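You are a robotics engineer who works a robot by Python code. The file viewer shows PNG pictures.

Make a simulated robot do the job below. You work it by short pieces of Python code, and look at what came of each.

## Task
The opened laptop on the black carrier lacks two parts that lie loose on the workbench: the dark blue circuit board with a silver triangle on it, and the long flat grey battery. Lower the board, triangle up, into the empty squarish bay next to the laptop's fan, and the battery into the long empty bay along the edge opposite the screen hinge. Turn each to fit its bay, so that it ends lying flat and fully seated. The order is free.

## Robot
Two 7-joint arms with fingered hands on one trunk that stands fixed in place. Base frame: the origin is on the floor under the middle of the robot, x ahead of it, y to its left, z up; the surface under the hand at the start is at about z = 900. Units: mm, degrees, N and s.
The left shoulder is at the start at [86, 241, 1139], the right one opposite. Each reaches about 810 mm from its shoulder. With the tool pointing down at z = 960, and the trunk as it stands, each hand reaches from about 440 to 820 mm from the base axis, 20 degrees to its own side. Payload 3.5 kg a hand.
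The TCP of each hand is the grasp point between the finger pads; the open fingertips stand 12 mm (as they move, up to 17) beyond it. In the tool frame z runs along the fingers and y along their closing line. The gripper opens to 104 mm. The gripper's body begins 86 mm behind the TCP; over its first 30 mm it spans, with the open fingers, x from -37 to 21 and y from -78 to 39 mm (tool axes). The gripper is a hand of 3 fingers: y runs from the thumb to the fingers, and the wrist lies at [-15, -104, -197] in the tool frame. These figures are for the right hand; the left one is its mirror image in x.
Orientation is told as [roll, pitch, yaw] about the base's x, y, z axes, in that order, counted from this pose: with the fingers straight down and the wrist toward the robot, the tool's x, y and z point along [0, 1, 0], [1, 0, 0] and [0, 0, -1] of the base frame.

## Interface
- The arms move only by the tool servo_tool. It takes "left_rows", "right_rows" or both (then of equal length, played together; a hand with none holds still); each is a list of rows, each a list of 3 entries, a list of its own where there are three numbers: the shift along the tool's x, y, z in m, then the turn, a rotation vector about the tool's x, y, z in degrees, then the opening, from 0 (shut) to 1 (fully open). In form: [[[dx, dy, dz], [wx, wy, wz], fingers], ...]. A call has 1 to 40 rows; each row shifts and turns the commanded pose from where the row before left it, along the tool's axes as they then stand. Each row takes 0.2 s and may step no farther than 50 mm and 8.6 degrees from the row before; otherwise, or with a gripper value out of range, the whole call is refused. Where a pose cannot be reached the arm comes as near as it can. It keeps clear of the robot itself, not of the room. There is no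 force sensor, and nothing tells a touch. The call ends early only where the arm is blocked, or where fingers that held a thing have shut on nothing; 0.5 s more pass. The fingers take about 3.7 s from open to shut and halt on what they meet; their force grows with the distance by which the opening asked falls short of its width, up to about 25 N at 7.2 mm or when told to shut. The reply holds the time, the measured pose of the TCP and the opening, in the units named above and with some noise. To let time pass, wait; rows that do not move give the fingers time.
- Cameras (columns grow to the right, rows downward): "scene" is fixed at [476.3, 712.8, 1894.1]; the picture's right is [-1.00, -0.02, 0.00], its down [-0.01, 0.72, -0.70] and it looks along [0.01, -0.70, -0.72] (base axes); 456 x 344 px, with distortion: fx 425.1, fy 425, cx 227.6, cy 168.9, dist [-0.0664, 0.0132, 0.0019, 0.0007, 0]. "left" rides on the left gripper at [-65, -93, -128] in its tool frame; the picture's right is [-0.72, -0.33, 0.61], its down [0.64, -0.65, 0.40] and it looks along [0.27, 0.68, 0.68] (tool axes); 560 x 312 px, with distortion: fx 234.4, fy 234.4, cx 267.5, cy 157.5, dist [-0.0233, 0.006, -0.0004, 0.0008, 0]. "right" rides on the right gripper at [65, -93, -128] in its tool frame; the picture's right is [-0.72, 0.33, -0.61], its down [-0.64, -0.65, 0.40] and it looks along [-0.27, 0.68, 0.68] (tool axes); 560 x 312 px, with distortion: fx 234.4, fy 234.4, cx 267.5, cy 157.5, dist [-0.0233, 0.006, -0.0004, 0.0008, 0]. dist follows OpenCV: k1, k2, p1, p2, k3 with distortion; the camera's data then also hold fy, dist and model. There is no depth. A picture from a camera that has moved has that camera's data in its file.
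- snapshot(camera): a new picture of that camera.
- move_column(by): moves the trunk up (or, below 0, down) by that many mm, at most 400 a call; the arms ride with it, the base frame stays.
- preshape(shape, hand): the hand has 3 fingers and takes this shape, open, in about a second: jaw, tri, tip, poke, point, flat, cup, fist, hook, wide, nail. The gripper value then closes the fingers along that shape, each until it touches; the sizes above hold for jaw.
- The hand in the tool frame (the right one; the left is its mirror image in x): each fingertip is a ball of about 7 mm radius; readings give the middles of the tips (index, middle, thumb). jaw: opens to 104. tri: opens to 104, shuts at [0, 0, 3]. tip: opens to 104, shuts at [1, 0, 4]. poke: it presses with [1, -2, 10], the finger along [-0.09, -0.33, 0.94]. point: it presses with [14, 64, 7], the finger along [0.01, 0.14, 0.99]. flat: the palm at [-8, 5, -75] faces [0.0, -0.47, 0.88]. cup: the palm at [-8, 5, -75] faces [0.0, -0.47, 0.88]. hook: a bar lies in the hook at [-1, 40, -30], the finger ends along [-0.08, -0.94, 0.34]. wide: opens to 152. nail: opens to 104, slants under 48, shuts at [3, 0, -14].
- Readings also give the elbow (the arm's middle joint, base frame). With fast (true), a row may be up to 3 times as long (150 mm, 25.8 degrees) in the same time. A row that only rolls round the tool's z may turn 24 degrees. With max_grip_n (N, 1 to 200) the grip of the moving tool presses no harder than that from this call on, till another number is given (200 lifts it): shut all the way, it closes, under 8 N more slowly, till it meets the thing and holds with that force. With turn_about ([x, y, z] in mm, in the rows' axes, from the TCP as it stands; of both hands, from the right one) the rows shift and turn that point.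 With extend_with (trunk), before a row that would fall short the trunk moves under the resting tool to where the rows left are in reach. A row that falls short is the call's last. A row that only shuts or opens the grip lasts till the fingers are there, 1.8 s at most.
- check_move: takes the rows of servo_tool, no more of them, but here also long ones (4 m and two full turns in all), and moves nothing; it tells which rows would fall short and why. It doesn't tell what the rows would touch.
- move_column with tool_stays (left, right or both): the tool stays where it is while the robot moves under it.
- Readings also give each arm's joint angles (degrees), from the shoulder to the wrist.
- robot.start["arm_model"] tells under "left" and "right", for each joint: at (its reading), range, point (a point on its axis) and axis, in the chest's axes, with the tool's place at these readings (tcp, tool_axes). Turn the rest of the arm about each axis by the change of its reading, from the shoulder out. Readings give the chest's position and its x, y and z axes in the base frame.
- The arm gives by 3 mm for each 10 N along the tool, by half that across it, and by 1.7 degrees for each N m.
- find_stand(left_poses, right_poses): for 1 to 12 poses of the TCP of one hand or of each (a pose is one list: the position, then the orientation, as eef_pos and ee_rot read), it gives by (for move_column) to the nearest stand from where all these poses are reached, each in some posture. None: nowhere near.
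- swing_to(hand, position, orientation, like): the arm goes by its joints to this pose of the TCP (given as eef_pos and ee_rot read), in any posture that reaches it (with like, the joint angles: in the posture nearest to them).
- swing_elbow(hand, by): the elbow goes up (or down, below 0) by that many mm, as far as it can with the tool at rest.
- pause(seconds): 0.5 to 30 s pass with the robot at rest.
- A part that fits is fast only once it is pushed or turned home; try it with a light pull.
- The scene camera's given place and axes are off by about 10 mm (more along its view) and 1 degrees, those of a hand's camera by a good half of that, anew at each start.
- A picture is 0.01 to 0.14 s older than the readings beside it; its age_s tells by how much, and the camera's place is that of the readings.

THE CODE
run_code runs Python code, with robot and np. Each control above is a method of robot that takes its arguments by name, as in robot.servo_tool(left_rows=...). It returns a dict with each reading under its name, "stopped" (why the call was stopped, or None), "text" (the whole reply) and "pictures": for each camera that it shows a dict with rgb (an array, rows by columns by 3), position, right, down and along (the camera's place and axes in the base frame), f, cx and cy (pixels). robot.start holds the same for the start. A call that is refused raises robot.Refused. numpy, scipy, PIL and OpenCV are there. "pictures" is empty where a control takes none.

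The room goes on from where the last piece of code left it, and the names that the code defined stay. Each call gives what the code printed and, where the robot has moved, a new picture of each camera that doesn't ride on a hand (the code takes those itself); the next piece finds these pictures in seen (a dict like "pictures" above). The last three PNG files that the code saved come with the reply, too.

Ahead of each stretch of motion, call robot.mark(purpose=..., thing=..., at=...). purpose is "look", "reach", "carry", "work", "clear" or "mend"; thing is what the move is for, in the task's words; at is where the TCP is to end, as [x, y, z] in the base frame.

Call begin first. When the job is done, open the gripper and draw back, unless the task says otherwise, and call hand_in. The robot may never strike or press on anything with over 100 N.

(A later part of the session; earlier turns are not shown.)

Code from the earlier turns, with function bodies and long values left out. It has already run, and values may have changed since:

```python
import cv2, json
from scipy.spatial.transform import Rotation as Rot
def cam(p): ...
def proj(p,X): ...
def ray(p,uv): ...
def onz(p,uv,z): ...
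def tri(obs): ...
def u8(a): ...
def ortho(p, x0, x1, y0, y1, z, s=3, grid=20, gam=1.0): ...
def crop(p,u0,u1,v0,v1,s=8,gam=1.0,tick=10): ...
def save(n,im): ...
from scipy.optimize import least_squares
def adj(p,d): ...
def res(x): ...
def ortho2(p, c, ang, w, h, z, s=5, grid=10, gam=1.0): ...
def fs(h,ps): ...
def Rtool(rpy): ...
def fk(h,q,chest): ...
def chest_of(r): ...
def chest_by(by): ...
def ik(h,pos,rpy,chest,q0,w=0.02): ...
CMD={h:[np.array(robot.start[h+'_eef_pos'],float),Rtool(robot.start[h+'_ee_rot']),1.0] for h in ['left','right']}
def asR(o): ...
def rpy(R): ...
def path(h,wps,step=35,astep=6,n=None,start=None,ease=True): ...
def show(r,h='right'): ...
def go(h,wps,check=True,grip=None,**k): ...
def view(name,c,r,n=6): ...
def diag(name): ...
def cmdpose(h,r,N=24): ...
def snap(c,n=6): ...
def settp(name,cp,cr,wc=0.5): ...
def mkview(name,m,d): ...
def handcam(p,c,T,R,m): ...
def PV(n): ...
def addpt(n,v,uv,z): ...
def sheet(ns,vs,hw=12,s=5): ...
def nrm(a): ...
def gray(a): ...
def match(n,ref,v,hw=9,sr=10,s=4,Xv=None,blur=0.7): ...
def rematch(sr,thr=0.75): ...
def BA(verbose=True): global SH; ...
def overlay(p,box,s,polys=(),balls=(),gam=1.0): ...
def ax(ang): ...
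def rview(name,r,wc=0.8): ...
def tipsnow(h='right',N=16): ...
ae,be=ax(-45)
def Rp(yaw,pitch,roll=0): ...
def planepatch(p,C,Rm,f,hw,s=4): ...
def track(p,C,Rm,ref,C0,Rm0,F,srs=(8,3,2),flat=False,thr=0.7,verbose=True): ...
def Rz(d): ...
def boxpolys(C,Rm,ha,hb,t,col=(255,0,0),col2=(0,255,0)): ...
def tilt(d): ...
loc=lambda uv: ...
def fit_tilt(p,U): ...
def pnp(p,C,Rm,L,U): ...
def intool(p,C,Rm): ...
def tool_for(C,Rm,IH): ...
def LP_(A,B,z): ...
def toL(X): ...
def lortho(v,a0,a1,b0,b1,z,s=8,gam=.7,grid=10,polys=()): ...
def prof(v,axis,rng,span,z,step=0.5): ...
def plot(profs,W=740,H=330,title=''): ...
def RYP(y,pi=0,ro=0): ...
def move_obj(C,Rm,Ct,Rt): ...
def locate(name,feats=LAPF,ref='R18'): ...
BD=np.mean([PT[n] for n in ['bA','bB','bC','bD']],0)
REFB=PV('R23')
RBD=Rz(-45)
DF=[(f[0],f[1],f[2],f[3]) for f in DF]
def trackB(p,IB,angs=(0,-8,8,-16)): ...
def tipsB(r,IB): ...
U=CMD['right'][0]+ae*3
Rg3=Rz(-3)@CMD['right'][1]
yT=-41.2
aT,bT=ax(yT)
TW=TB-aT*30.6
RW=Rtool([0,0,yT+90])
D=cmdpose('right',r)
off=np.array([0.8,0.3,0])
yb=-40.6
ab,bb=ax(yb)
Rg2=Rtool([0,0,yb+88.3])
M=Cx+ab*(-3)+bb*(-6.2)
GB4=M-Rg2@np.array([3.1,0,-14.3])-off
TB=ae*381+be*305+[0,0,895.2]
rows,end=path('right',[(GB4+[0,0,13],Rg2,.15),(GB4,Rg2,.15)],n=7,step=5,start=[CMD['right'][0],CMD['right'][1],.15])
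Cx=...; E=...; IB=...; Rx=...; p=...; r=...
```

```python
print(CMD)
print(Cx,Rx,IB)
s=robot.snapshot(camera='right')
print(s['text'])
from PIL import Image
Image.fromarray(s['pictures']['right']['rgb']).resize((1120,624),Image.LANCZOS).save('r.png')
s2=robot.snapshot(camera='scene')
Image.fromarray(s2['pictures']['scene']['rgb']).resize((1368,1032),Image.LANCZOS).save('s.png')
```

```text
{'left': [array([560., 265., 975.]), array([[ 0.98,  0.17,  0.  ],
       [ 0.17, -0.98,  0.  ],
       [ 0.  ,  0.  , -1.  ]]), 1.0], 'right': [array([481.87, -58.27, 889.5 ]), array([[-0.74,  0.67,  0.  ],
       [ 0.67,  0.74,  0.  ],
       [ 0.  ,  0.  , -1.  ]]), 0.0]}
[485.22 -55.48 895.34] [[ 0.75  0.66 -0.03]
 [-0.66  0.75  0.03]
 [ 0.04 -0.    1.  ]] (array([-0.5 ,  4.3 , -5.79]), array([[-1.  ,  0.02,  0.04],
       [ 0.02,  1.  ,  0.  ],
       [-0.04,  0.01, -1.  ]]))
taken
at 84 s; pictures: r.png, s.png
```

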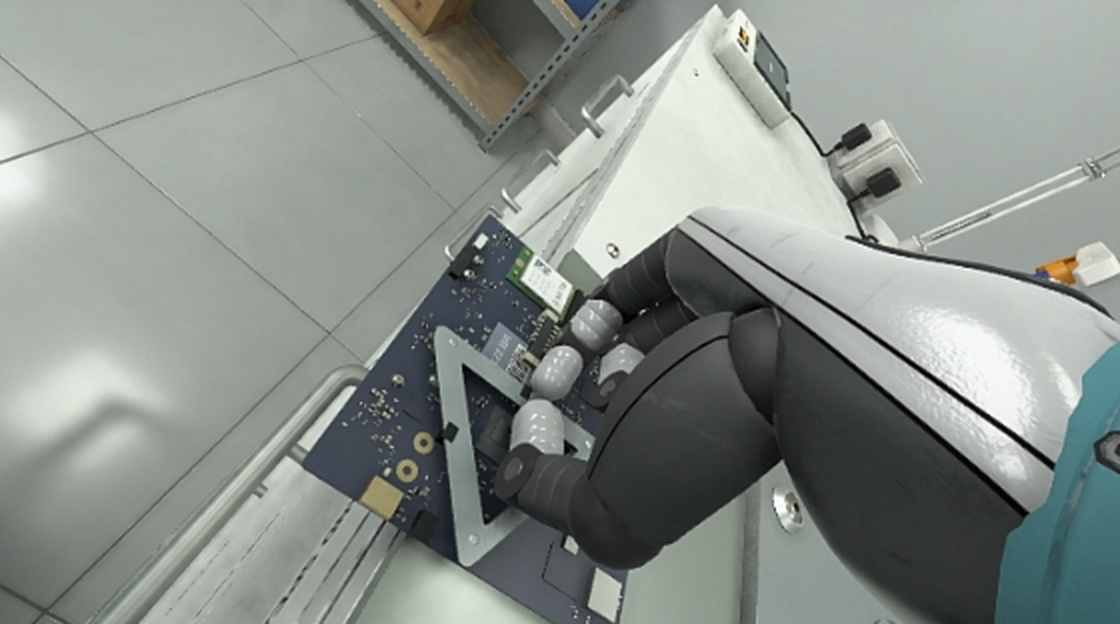

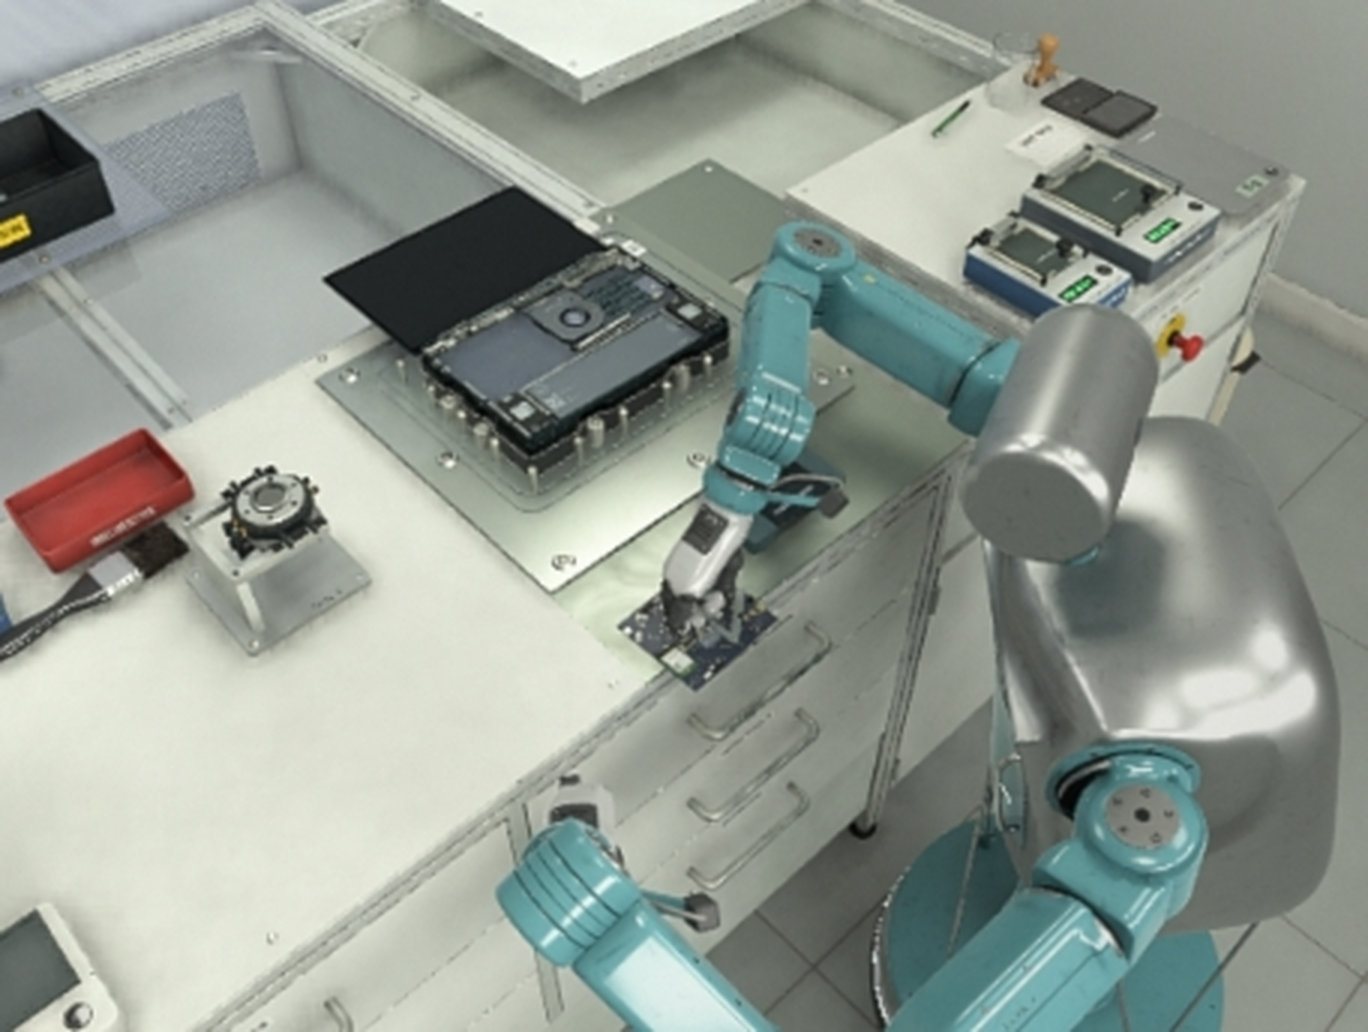

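```python
robot.mark(purpose='mend',thing='dark blue circuit board',at=[481.9,-58.3,888.0])
r=go('right',[(CMD['right'][0]+[0,0,-1.5],Rg2,0.0)],n=2)
rview('R35',r); p=PV('R35'); Cx,Rx=trackB(p,IB); print('bench a,b',Cx[:2]@ae[:2],Cx[:2]@be[:2]); IB=intool(p,Cx,Rx); tipsB(r,IB)
save('a',overlay(p,(130,330,90,312),5,polys=boxpolys(Cx,Rx,54.6,60.9,0)))
```

```text
stopped None t 84.4 right [482.2, -58.6, 888.7] [0.2, -0.1, 47.5] w 2.9 tips [[4.0, 6.8, -12.9], [-8.9, -3.0, -54.9], [3.3, -12.1, -14.4]] 
  q [119.0, 41.9, -83.6, 127.1, 79.5, -67.1, 42.6] elbow [377.0, -421.4, 1051.7] chest [118.5, 1.0, 1013.8]
R35 cmd [481.87 -58.27 888.  ] fk [481.96 -57.73 889.56] [ 0.17 -0.16 47.52]
score 0.92 [485.11 -55.36 894.07] L [-363.19  155.18  894.07] ypr [-41.44  -1.48  -0.2 ] corner z [895.26 895.7  892.87 892.44]
bench a,b 382.17193552234363 303.8801333241932
in tool [-0.44  4.28 -5.8 ] rel yaw,pitch,roll [-89.06  -1.56  -0.27]
tips in board frame [[-4.2, 2.6, 7.2], [-3.8, -16.4, 8.6]]
Traceback (most recent call last):
  File "code67", line 4, in <module>
    save('a',overlay(p,(130,330,90,312),5,polys=boxpolys(Cx,Rx,54.6,60.9,0)))
    ~~~~^^^^^^^^^^^^^^^^^^^^^^^^^^^^^^^^^^^^^^^^^^^^^^^^^^^^^^^^^^^^^^^^^^^^^
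  File "code2", line 61, in save
    def save(n,im): Image.fromarray(u8(im)).save(n)
                    ~~~~~~~~~~~~~~~~~~~~~~~~~~~~^^^
ValueError: unknown file extension:
at 84 s; pictures: scene
```

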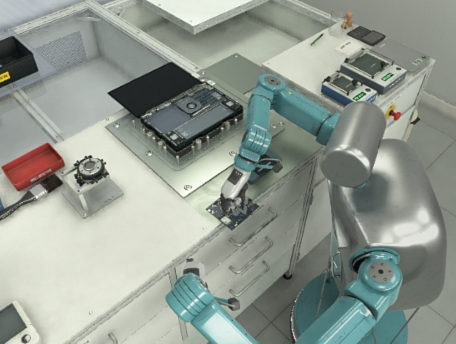

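```python
def BP(a,b,z): return np.array([*(a*np.array(ae[:2])+b*np.array(be[:2])),z])
edge=[([BP(364,150,892.7),BP(364,460,892.7)],(0,255,0)),([BP(378,150,892.7),BP(378,460,892.7)],(0,0,255))]
save('a.png',overlay(p,(100,360,60,312),4,polys=boxpolys(Cx,Rx,54.6,60.9,0)+edge))
im=ortho2(p,BP(380,300,0)[:2],-45,160,260,892.7,4); save('b.png',im)
```

```text
at 84 s; pictures: a.png, b.png
```

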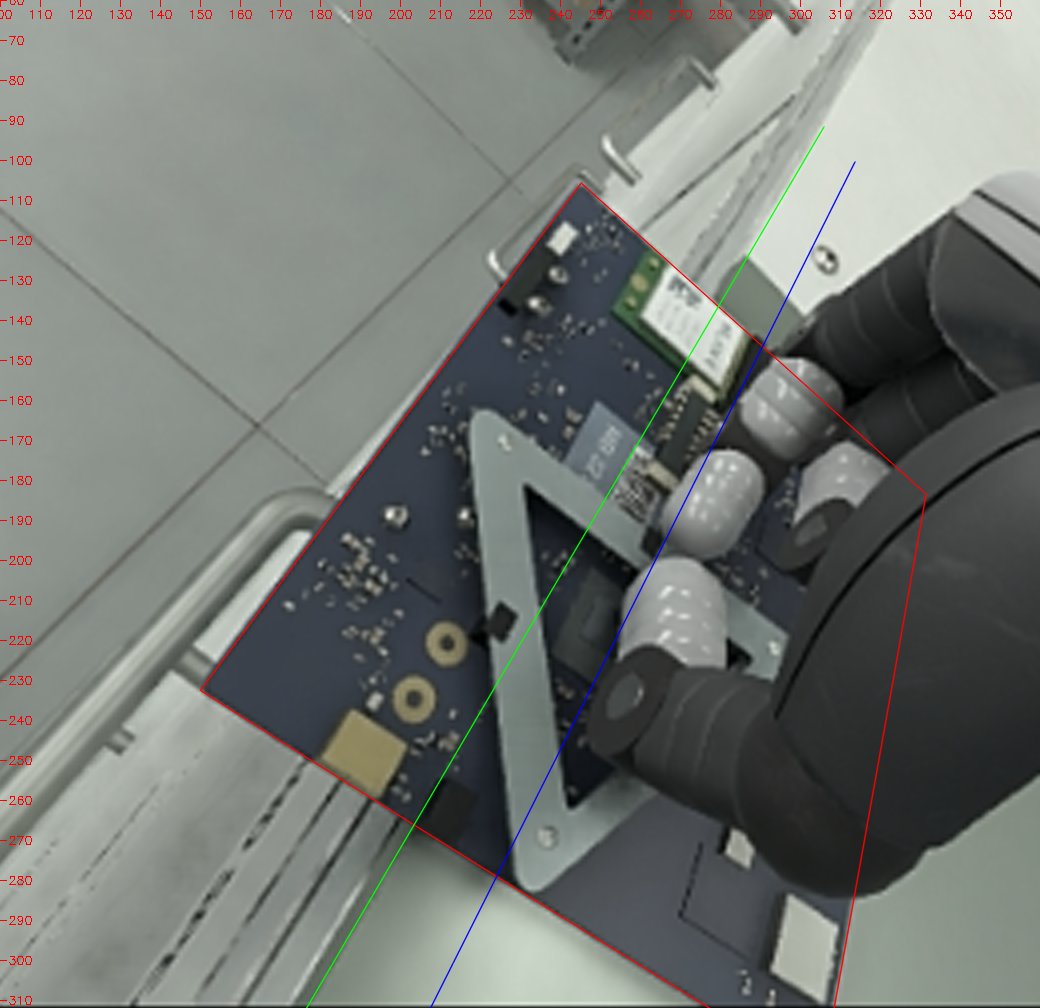

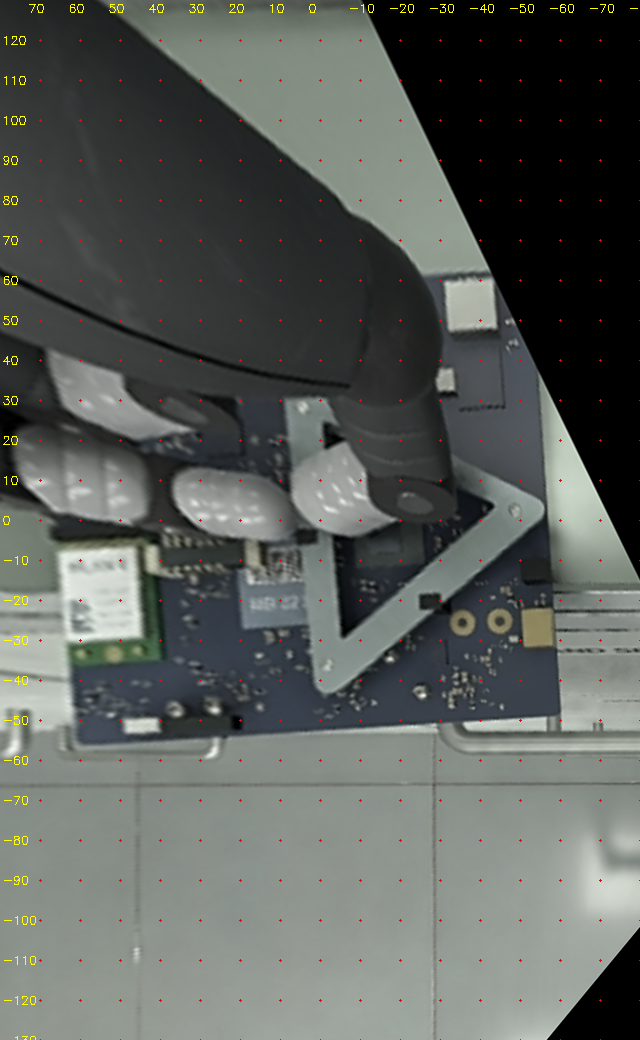

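```python
robot.mark(purpose='clear',thing='dark blue circuit board',at=[481.9,-58.3,893.0])
p0=CMD['right'][0].copy()
rows=[[[0,0,-0.0006],[0,0,0],0.06],[[0,0,0],[0,0,0],0.13],[[0,0,-0.002],[0,0,0],0.13],[[0,0,-0.0024],[0,0,0],0.13]]
r=robot.servo_tool(right_rows=rows); CMD['right']=[p0+[0,0,5.0],CMD['right'][1],0.13]; show(r)
rview('R36',r); p=PV('R36'); Cx,Rx=track(p,Cx+[0,0,1],Rx,REFB,BD,RBD,DF,srs=(7,3,2)); print('bench a,b',Cx[:2]@ae[:2],Cx[:2]@be[:2]); IB=intool(p,Cx,Rx); tipsB(r,IB)
save('a.png',overlay(p,(100,360,60,312),4,polys=boxpolys(Cx,Rx,54.6,60.9,0)+edge))
```

```text
stopped None t 86.1 right [482.4, -59.4, 892.8] [0.2, -0.1, 47.5] w 13.1 tips [[2.6, 14.4, -13.2], [-9.2, -4.1, -49.2], [3.8, -15.2, -15.2]] 
  q [120.4, 42.1, -84.5, 126.9, 80.5, -66.5, 42.4] elbow [374.2, -422.3, 1057.6] chest [117.4, -0.0, 1013.8]
R36 cmd [481.87 -58.27 893.  ] fk [481.17 -59.77 893.25] [ 0.11 -0.15 47.5 ]
track [485.13 -54.56 894.67] yaw,pitch,roll [-41.47  -0.05  -0.04] rms 0.16 [0.95, 0.93, 0.98, 0.86, 1.0, 0.99, 0.96, 0.95, 0.9, 0.85, 0.93, 0.78]
bench a,b 381.618274420505 304.455583682597
in tool [ 0.23  5.19 -1.64] rel yaw,pitch,roll [-89.09  -0.12  -0.1 ]
tips in board frame [[-2.2, 9.2, 11.6], [-3.9, -20.4, 13.5]]
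at 86 s; pictures: scene, a.png
```

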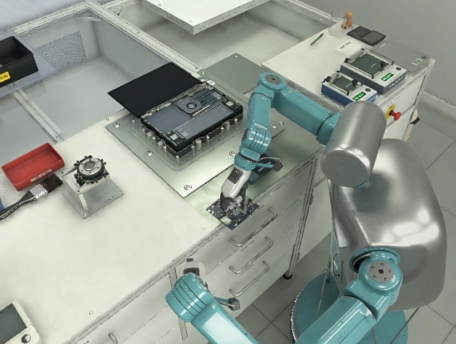

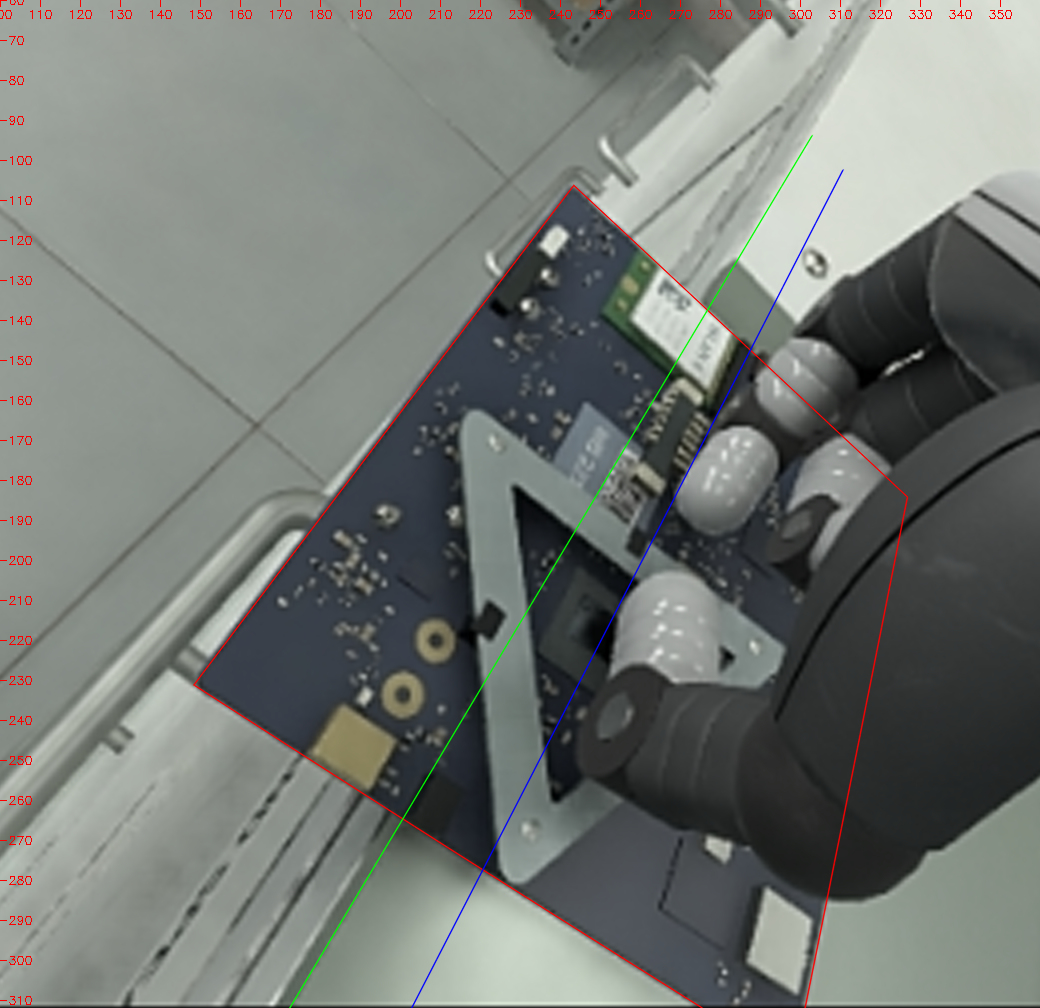

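```python
BO,RBO=Cx.copy(),Rz(-41.47); BO[2]=895.0
Rg3=Rtool([0,0,48.5]); G3=BO+RBO@np.array([-32.5,0,0])
tgt=np.array([G3[0],G3[1],930.0]); print(tgt)
robot.mark(purpose='reach',thing='dark blue circuit board',at=tgt.round(1).tolist())
p0=CMD['right'][0].copy()
r=go('right',[(p0+[0,0,12],Rg2,0.13),(tgt,Rg3,0.4)],step=14)
r=robot.preshape(shape='wide',hand='right'); CMD['right'][2]=1.0; show(r); print(r['text'])
rview('R37',r); p=PV('R37'); Cx,Rx=track(p,BO,RBO,REFB,BD,RBD,DF,srs=(7,3,2)); IB=intool(p,Cx,Rx)
tp=np.array(r['right_fingertips']); print('tips in board',((tp-IB[0])@IB[1]).round(1))
save('a.png',overlay(p,(100,400,30,312),3,polys=boxpolys(Cx,Rx,54.6,60.9,0)+edge[:1],balls=[(p['T']+p['R']@t,7) for t in tp]))
```

```text
[460.78 -33.04 930.  ]
stopped None t 87.6 right [460.3, -34.1, 930.0] [0.1, 0.0, 48.5] w 42.1 tips [[0.6, 27.6, -13.6], [-8.8, -3.7, -47.5], [1.2, -29.1, -14.8]] 
  q [124.9, 36.8, -80.7, 126.2, 85.4, -70.5, 46.3] elbow [387.0, -398.1, 1083.1] chest [117.7, -0.1, 1013.7]
stopped None t 88.5 right [460.4, -34.1, 930.0] [0.1, 0.0, 48.5] w 150.2 tips [[6.0, 81.2, -14.3], [-11.0, 81.3, -12.7], [-1.0, -81.6, -13.1]] 
  q [124.9, 36.8, -80.7, 126.2, 85.4, -70.4, 46.3] elbow [382.7, -397.6, 1081.5] chest [117.7, -0.1, 1013.7]
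time: 88.5
left_eef_pos: [558.5, 265.2, 975.5]
left_ee_rot: [0.1, 0.1, -80.2]
left_gripper_width: 103.7
left_shape: jaw
left_fingertips: [[-6.5, 58.1, 3.1], [10.9, 59.2, 3.8], [0.7, -59.1, 1.7]]
left_joint angles: [100.4, 48.0, -41.7, 84.5, 106.1, -103.3, -37.4]
left_elbow: [351.7, 451.6, 996.4]
right_eef_pos: [460.4, -34.1, 930.0]
right_ee_rot: [0.1, 0.0, 48.5]
right_gripper_width: 150.2
right_shape: wide
right_fingertips: [[6.0, 81.2, -14.3], [-11.0, 81.3, -12.7], [-1.0, -81.6, -13.1]]
right_joint angles: [124.9, 36.8, -80.7, 126.2, 85.4, -70.4, 46.3]
right_elbow: [382.7, -397.6, 1081.5]
trunk travel left (down, up): [-108.0, 646.0]
chest position: [117.7, -0.1, 1013.7]
chest axes: [[0.9444, 0.0, -0.3287], [0.0, 1.0, 0.0], [0.3287, 0.0, 0.9444]]
R37 cmd [460.78 -33.04 930.  ] fk [460.   -34.22 930.17] [ 0.15 -0.09 48.48]
track [485.17 -55.02 894.  ] yaw,pitch,roll [-41.66   0.02   0.  ] rms 0.16 [0.98, 0.95, 0.97, 0.09, 0.99, 0.97, -0.04, 0.89, 0.86, 0.94, 0.96, 0.75]
in tool [-32.82  -0.05  35.99] rel yaw,pitch,roll [-90.16  -0.03  -0.02]
tips in board [[-39.   81.1  50.3]
 [-22.   81.3  48.7]
 [-31.6 -81.7  49.1]]
at 88 s; pictures: scene, a.png
```

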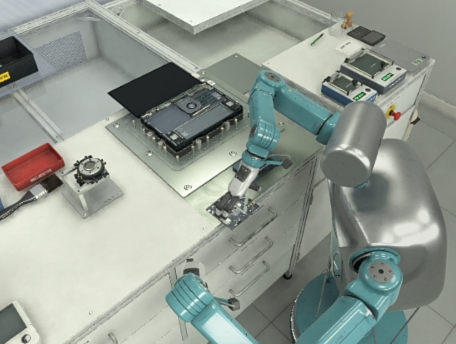

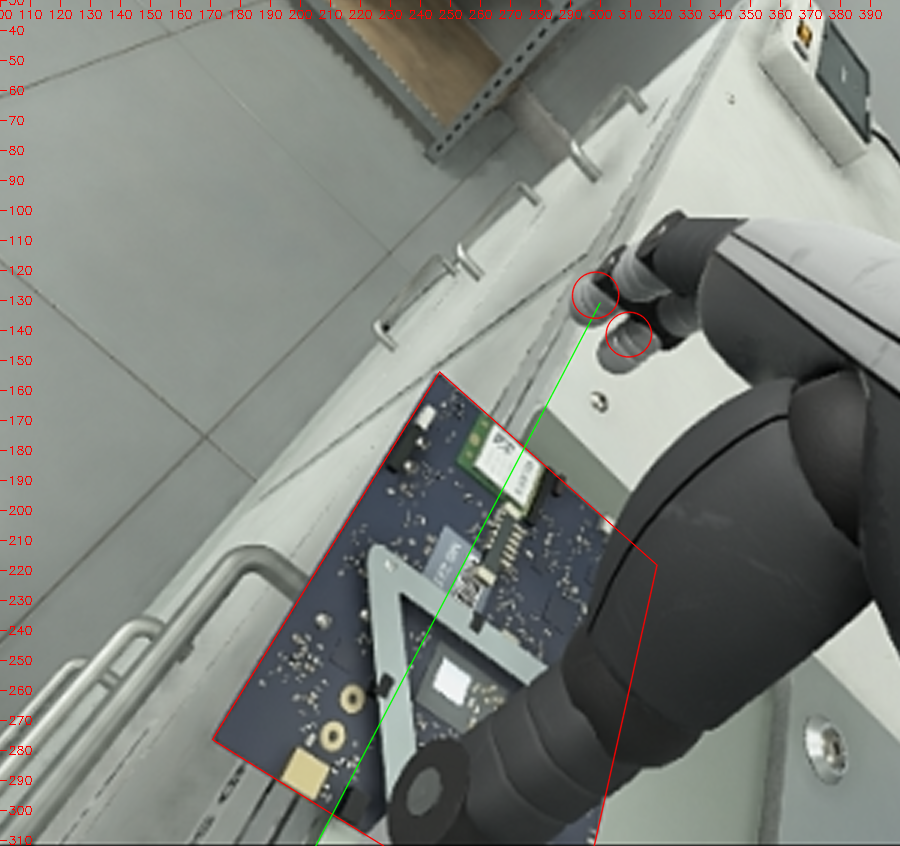

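```python
tp=tipsnow(); print(tp)
view('R37','right',r,n=10); p=PV('R37')
save('a.png',overlay(p,(275,345,95,165),12,balls=[(p['T']+p['R']@t,7) for t in tp],gam=0.8))
save('b.png',cv2.resize(u8(p['rgb']),None,fx=2,fy=2,interpolation=cv2.INTER_CUBIC))
c=robot.check_move(right_rows=[[[0,0,0],[0,0,0],0.85]]); print(c['text'])
```

```text
[[  5.52  80.57 -14.07]
 [-11.47  80.42 -12.07]
 [ -1.25 -82.34 -12.88]]
every row is in reach
right fingertips at the last pose, as now bent (base frame): [[510.0, 31.0, 944.0], [523.0, 20.0, 942.0], [407.0, -96.0, 943.0]]
at 88 s; pictures: scene, a.png, b.png
```

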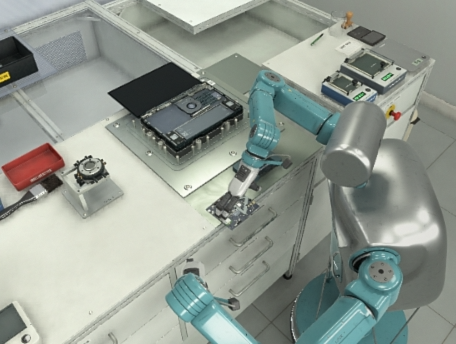

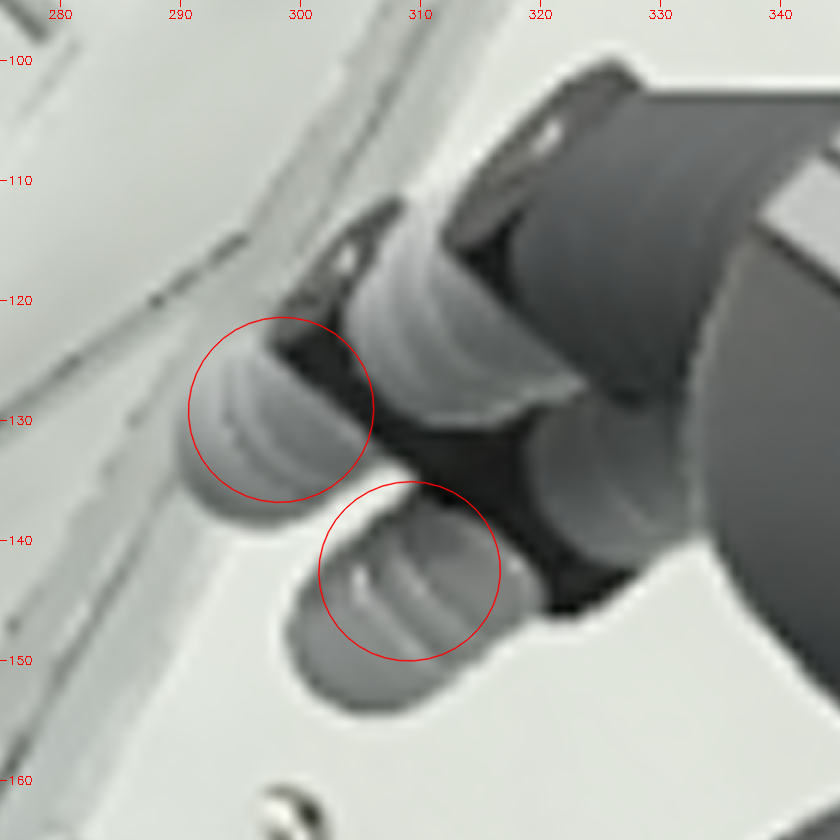

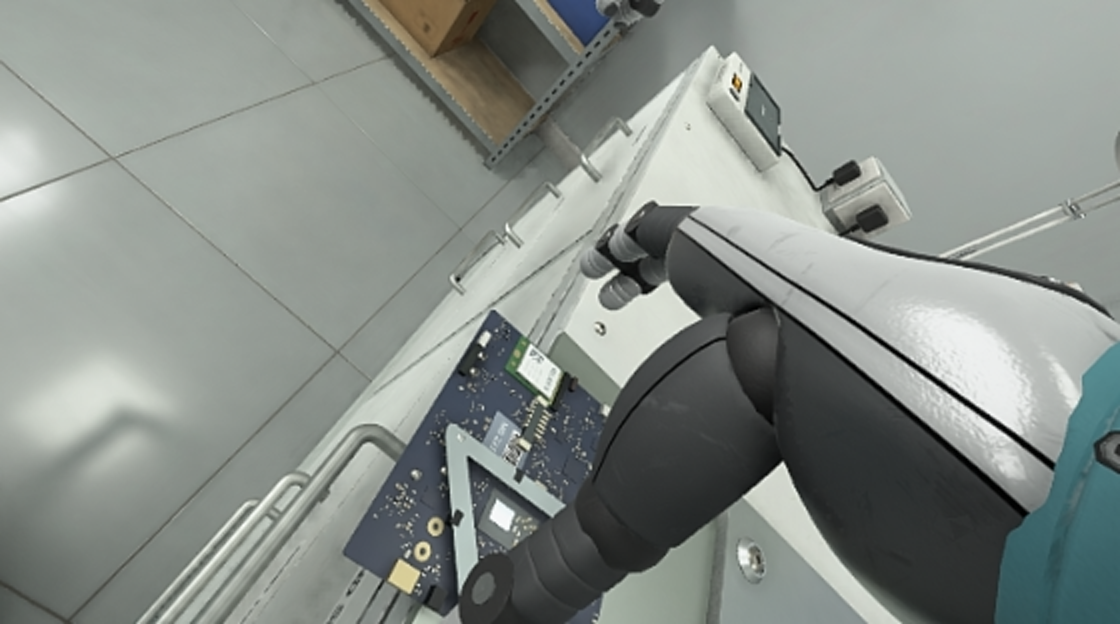

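```python
robot.mark(purpose='reach',thing='dark blue circuit board',at=[460.8,-33.0,890.0])
r=go('right',[([tgt[0],tgt[1],906.0],Rg3,0.86)],step=8)
rview('R38',r); p=PV('R38'); Cx,Rx=track(p,BO,RBO,REFB,BD,RBD,DF,srs=(7,3,2)); IB=intool(p,Cx,Rx)
tp=np.array(r['right_fingertips']); print('tips in board',((tp-IB[0])@IB[1]).round(1)); print(tipsnow())
W=p['T']+tp@p['R'].T; print('tips bench a',W[:,:2]@ae[:2],'z',W[:,2])
save('a.png',overlay(p,(240,345,95,190),9,polys=boxpolys(Cx,Rx,54.6,60.9,0)+edge[:1],balls=[(w,7) for w in W],gam=0.8))
save('b.png',cv2.resize(u8(p['rgb']),None,fx=2,fy=2,interpolation=cv2.INTER_CUBIC))
pl=snap('left',6); save('c.png',cv2.resize(u8(pl['rgb']),None,fx=2,fy=2,interpolation=cv2.INTER_CUBIC))
```

```text
stopped None t 89.8 right [460.5, -33.5, 907.1] [0.1, 0.0, 48.5] w 136.5 tips [[5.6, 72.3, -5.1], [-10.6, 72.7, -4.0], [-0.2, -75.0, -8.2]] 
  q [122.1, 37.1, -82.6, 128.1, 81.0, -69.0, 47.8] elbow [390.1, -405.9, 1069.9] chest [117.7, -0.1, 1013.7]
R38 cmd [460.78 -33.04 906.  ] fk [459.98 -33.68 906.08] [ 0.15 -0.09 48.53]
track [485.01 -55.25 894.56] yaw,pitch,roll [-41.68  -0.2   -0.08] rms 0.19 [0.97, 0.94, 0.97, 0.2, 0.98, 0.93, 0.07, 0.86, 0.85, 0.96, 0.94, 0.72]
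in tool [-32.89  -0.41  11.48] rel yaw,pitch,roll [-90.19  -0.26  -0.11]
tips in board [[-38.7  72.6  16.9]
 [-22.5  73.   15.7]
 [-32.4 -74.7  19.7]]
[[  5.62  71.72  -6.07]
 [-11.38  72.5   -4.01]
 [ -0.31 -75.33  -7.88]]
tips bench a [339.17 355.31 353.97] z [911.21 910.1  914.25]
at 90 s; pictures: scene, a.png, b.png, c.png
```

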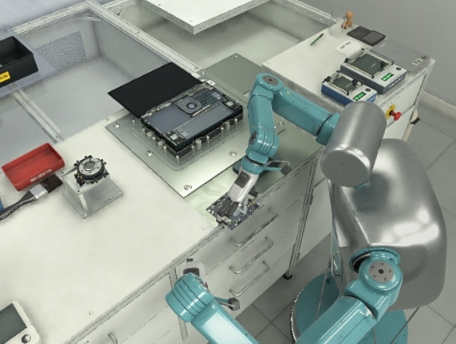

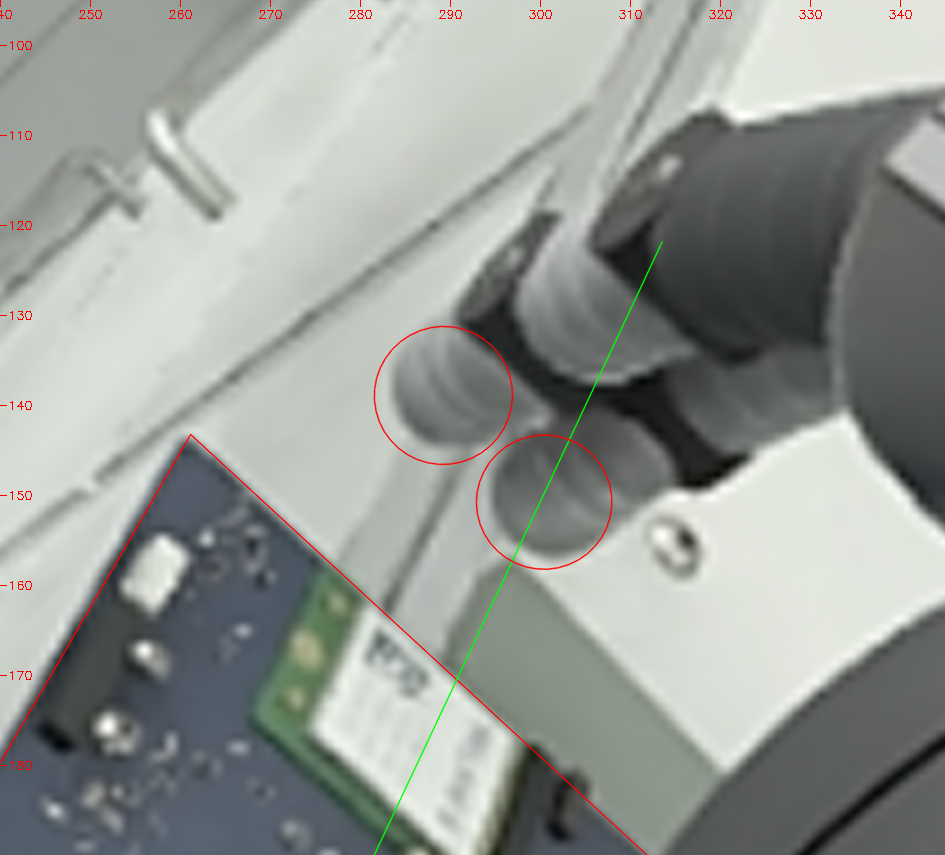

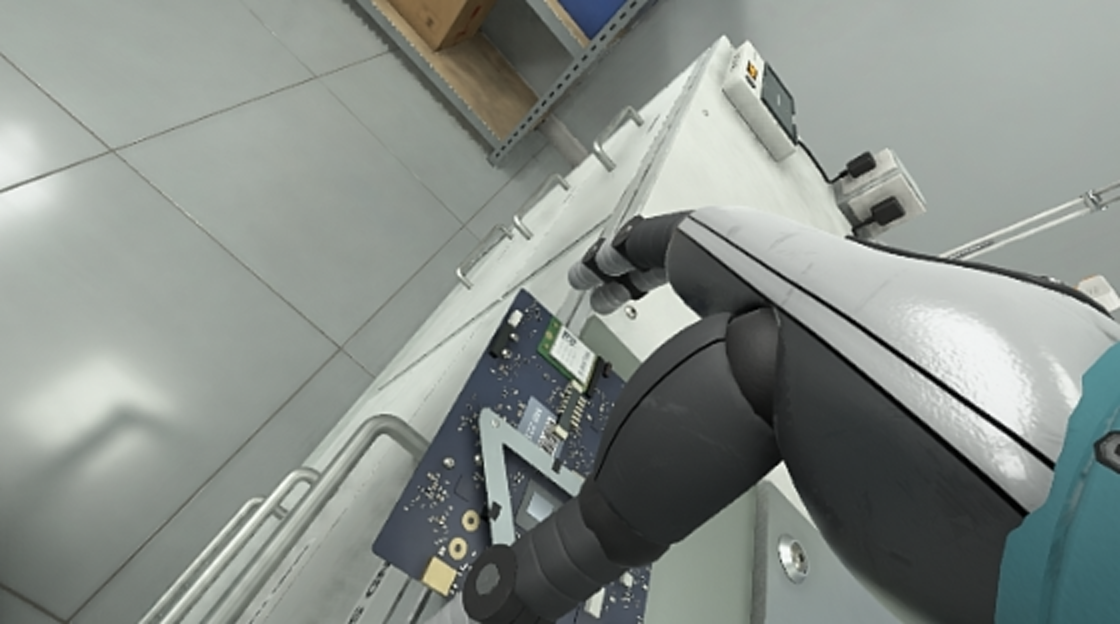

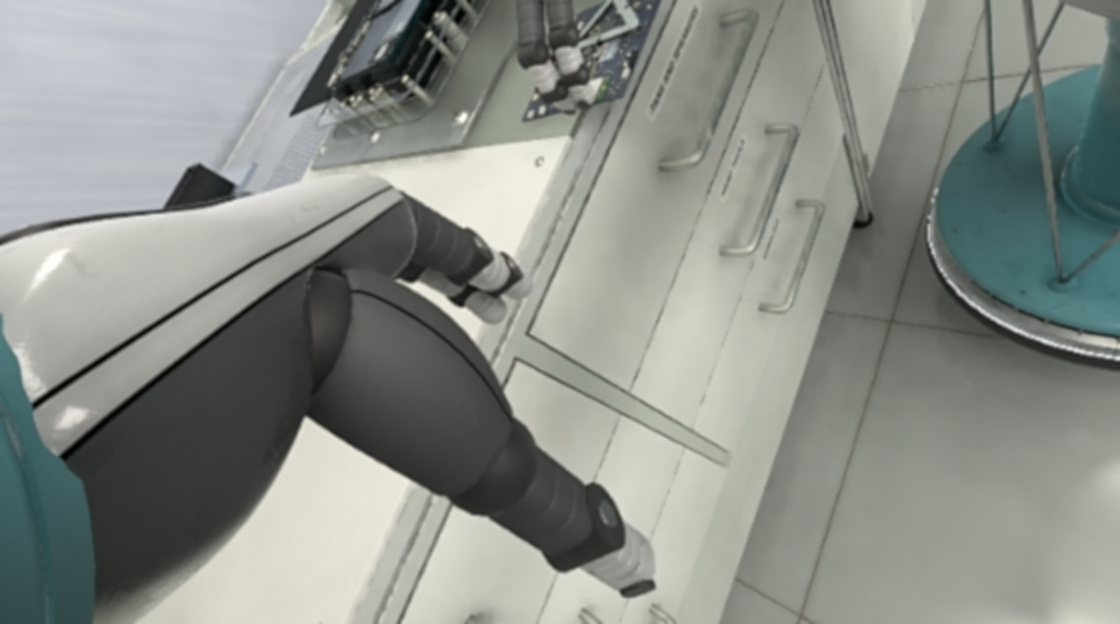

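```python
def ray_tool(p,uv):
    # numeric back-projection in tool frame
    def f(x): return proj(p,p['position']+100*(np.array(p['along'])+x[0]*np.array(p['right'])+x[1]*np.array(p['down'])))-np.array(uv)
    x=least_squares(f,[0,0]).x; d=np.array(p['along'])+x[0]*np.array(p['right'])+x[1]*np.array(p['down'])
    return p['R'].T@(p['position']-p['T']),p['R'].T@d
def onx(p,uv,x):
    o,d=ray_tool(p,uv); return o+d*(x-o[0])/d[0]
for nm,uvs in (('R38',[(297.3,124.3),(314.5,113.5)]),('R37',[(304,116.5),(320.8,106.5)])):
    for x in (12,13,14,15): print(nm,x,[onx(PV(nm),uv,x) for uv in uvs])
for x in (7,9,11,13): print('thumb',onx(PV('R38'),(242,287.5),x))
save('a.png',crop(pl,245,335,0,70,s=11))
ps=snap('scene',10); save('b.png',crop(ps,195,275,170,245,s=12))
save('c.png',overlay(p,(190,300,230,312),9,polys=boxpolys(Cx,Rx,54.6,60.9,0)+edge[:1],balls=[(w,7) for w in W],gam=0.8))
```

```text
R38 12 [array([ 12.  ,  74.18, -21.13]), array([ 12.  ,  71.48, -41.61])]
R38 13 [array([ 13.  ,  71.12, -23.14]), array([ 13.  ,  68.47, -43.25])]
R38 14 [array([ 14.  ,  68.06, -25.15]), array([ 14.  ,  65.46, -44.88])]
R38 15 [array([ 15.  ,  65.  , -27.17]), array([ 15.  ,  62.45, -46.52])]
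R37 12 [array([ 12.  ,  81.29, -26.97]), array([ 12.  ,  76.92, -46.94])]
R37 13 [array([ 13.  ,  78.1 , -28.88]), array([ 13.  ,  73.81, -48.48])]
R37 14 [array([ 14.  ,  74.9 , -30.79]), array([ 14.  ,  70.7 , -50.02])]
R37 15 [array([ 15.  ,  71.71, -32.69]), array([ 15.  ,  67.59, -51.56])]
thumb [  7.   -61.59 -26.9 ]
thumb [  9.   -62.63 -30.4 ]
thumb [ 11.   -63.67 -33.89]
thumb [ 13.   -64.71 -37.39]
at 90 s; pictures: a.png, b.png, c.png
```

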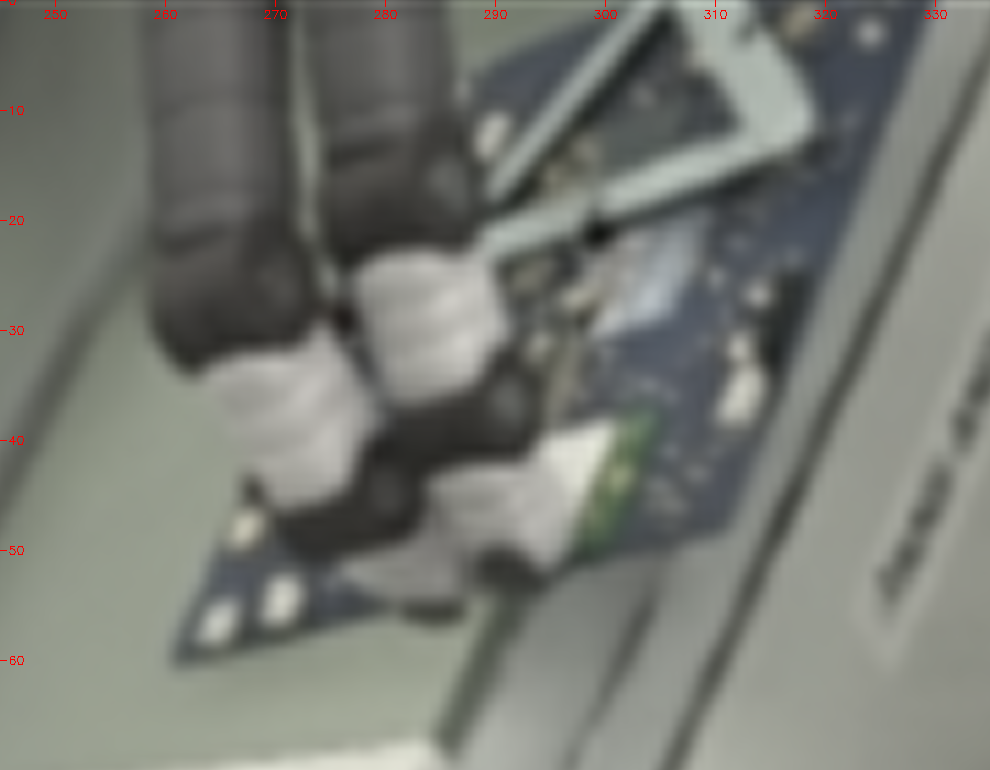

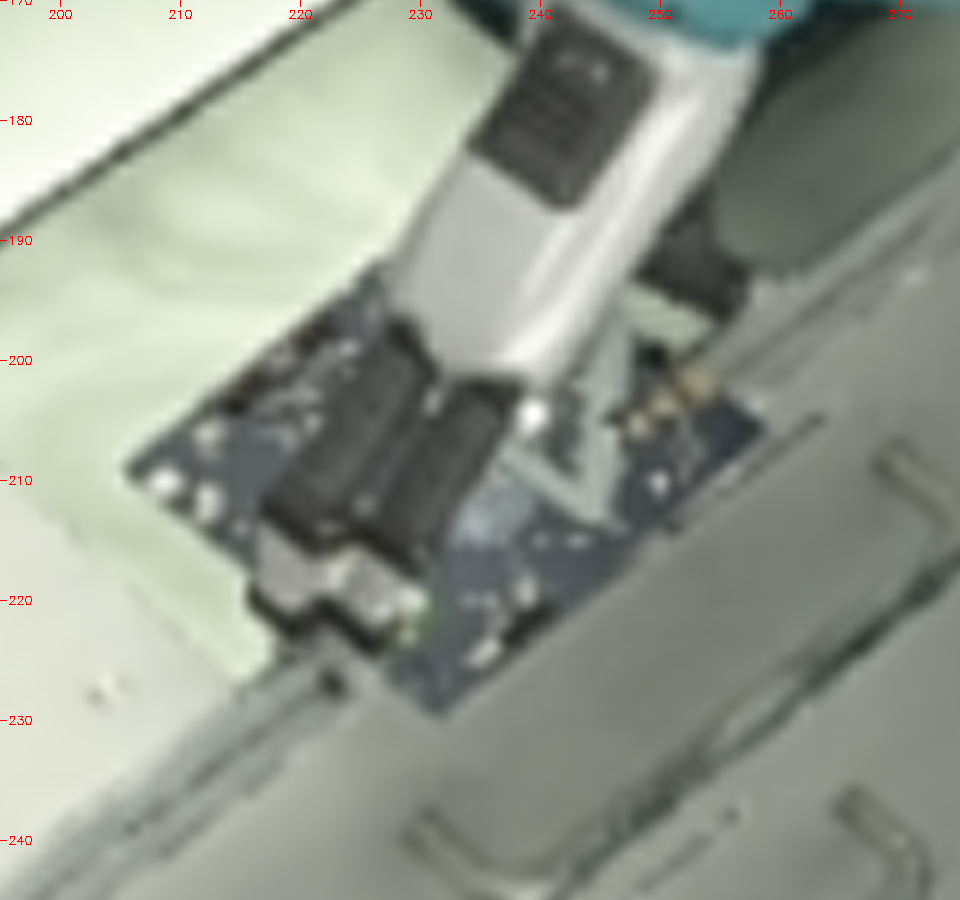

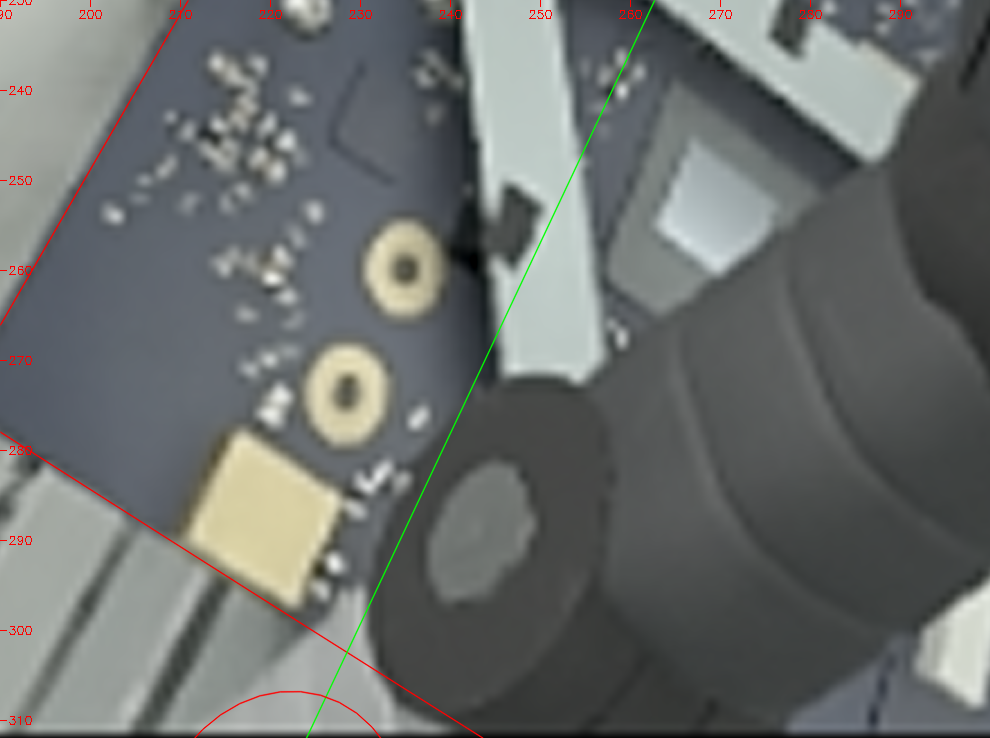

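```python
g=np.array([tgt[0],tgt[1],890.5])+Rg3@np.array([0.3,0.6,0])
robot.mark(purpose='reach',thing='dark blue circuit board',at=g.round(1).tolist())
r=go('right',[(g,Rg3,0.86)],step=6)
rview('R39',r); p=PV('R39'); Cx,Rx=track(p,BO,RBO,REFB,BD,RBD,DF,srs=(7,3,2)); IB=intool(p,Cx,Rx)
def tipsB3(r,IB): print('tips in board',((np.array(r['right_fingertips'])-IB[0])@IB[1]).round(1).tolist())
tipsB3(r,IB)
ok=abs(IB[0][2]+4.2)<1.5 and abs(IB[0][0]+33)<2.5 and abs(IB[0][1])<2.5
if ok:
    r=robot.servo_tool(right_rows=[[[0,0,0],[0,0,0],0.0]],max_grip_n=10); CMD['right'][2]=0.0; show(r)
    rview('R40',r); p=PV('R40'); Cx,Rx=track(p,Cx,Rx,REFB,BD,RBD,DF,srs=(7,3,2)); IB=intool(p,Cx,Rx); tipsB3(r,IB); print(tipsnow())
W=p['T']+np.array(r['right_fingertips'])@p['R'].T
save('a.png',overlay(p,(150,380,90,312),4,polys=boxpolys(Cx,Rx,54.6,60.9,0)+edge[:1],balls=[(w,7) for w in W],gam=0.8))
pl=snap('left',6); save('b.png',crop(pl,245,335,0,80,s=10))
```

```text
stopped None t 91.0 right [461.5, -33.2, 890.5] [0.2, 0.0, 48.5] w 130.7 tips [[5.4, 69.3, -4.4], [-11.0, 71.0, -3.9], [0.8, -72.2, -5.5]] 
  q [120.1, 37.0, -84.0, 128.9, 77.8, -68.1, 48.8] elbow [388.2, -400.9, 1058.2] chest [117.8, -0.1, 1013.6]
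R39 cmd [460.95 -32.39 890.5 ] fk [460.83 -32.24 889.37] [ 0.19 -0.07 48.5 ]
track [484.98 -55.85 894.77] yaw,pitch,roll [-41.67  -0.02   0.07] rms 0.27 [0.96, 0.93, 0.96, 0.28, 0.97, 0.84, 0.08, 0.85, 0.8, 0.95, 0.95, 0.77]
in tool [-33.5   -1.64  -4.48] rel yaw,pitch,roll [-90.17  -0.11   0.05]
tips in board [[-39.1, 70.8, -0.1], [-22.7, 72.6, -0.6], [-34.1, -70.7, 1.1]]
stopped None t 92.3 right [461.5, -33.4, 890.7] [0.2, 0.1, 48.3] w 119.2 tips [[6.2, 66.0, -2.4], [-11.0, 65.9, -0.3], [0.3, -66.1, -3.1]] 
  q [120.1, 37.0, -84.0, 128.9, 77.9, -68.2, 48.7] elbow [388.2, -400.9, 1058.2] chest [117.7, -0.1, 1013.6]
R40 cmd [460.95 -32.39 890.5 ] fk [460.48 -32.66 889.11] [ 0.15  0.06 48.54]
track [485.85 -54.75 895.03] yaw,pitch,roll [-42.17  -2.29   0.15] rms 0.19 [0.95, 0.94, 0.97, 0.38, 0.81, 0.84, 0.07, 0.88, 0.81, 0.93, 0.96, 0.71]
in tool [-33.42  -0.14  -4.76] rel yaw,pitch,roll [-90.64  -2.36   0.18]
tips in board [[-40.4, 65.7, -0.9], [-23.3, 65.8, -3.7], [-33.0, -66.3, -0.1]]
[[  5.7   65.61  -2.32]
 [-11.17  65.6   -0.26]
 [ -0.3  -66.43  -3.07]]
at 92 s; pictures: scene, a.png, b.png
```

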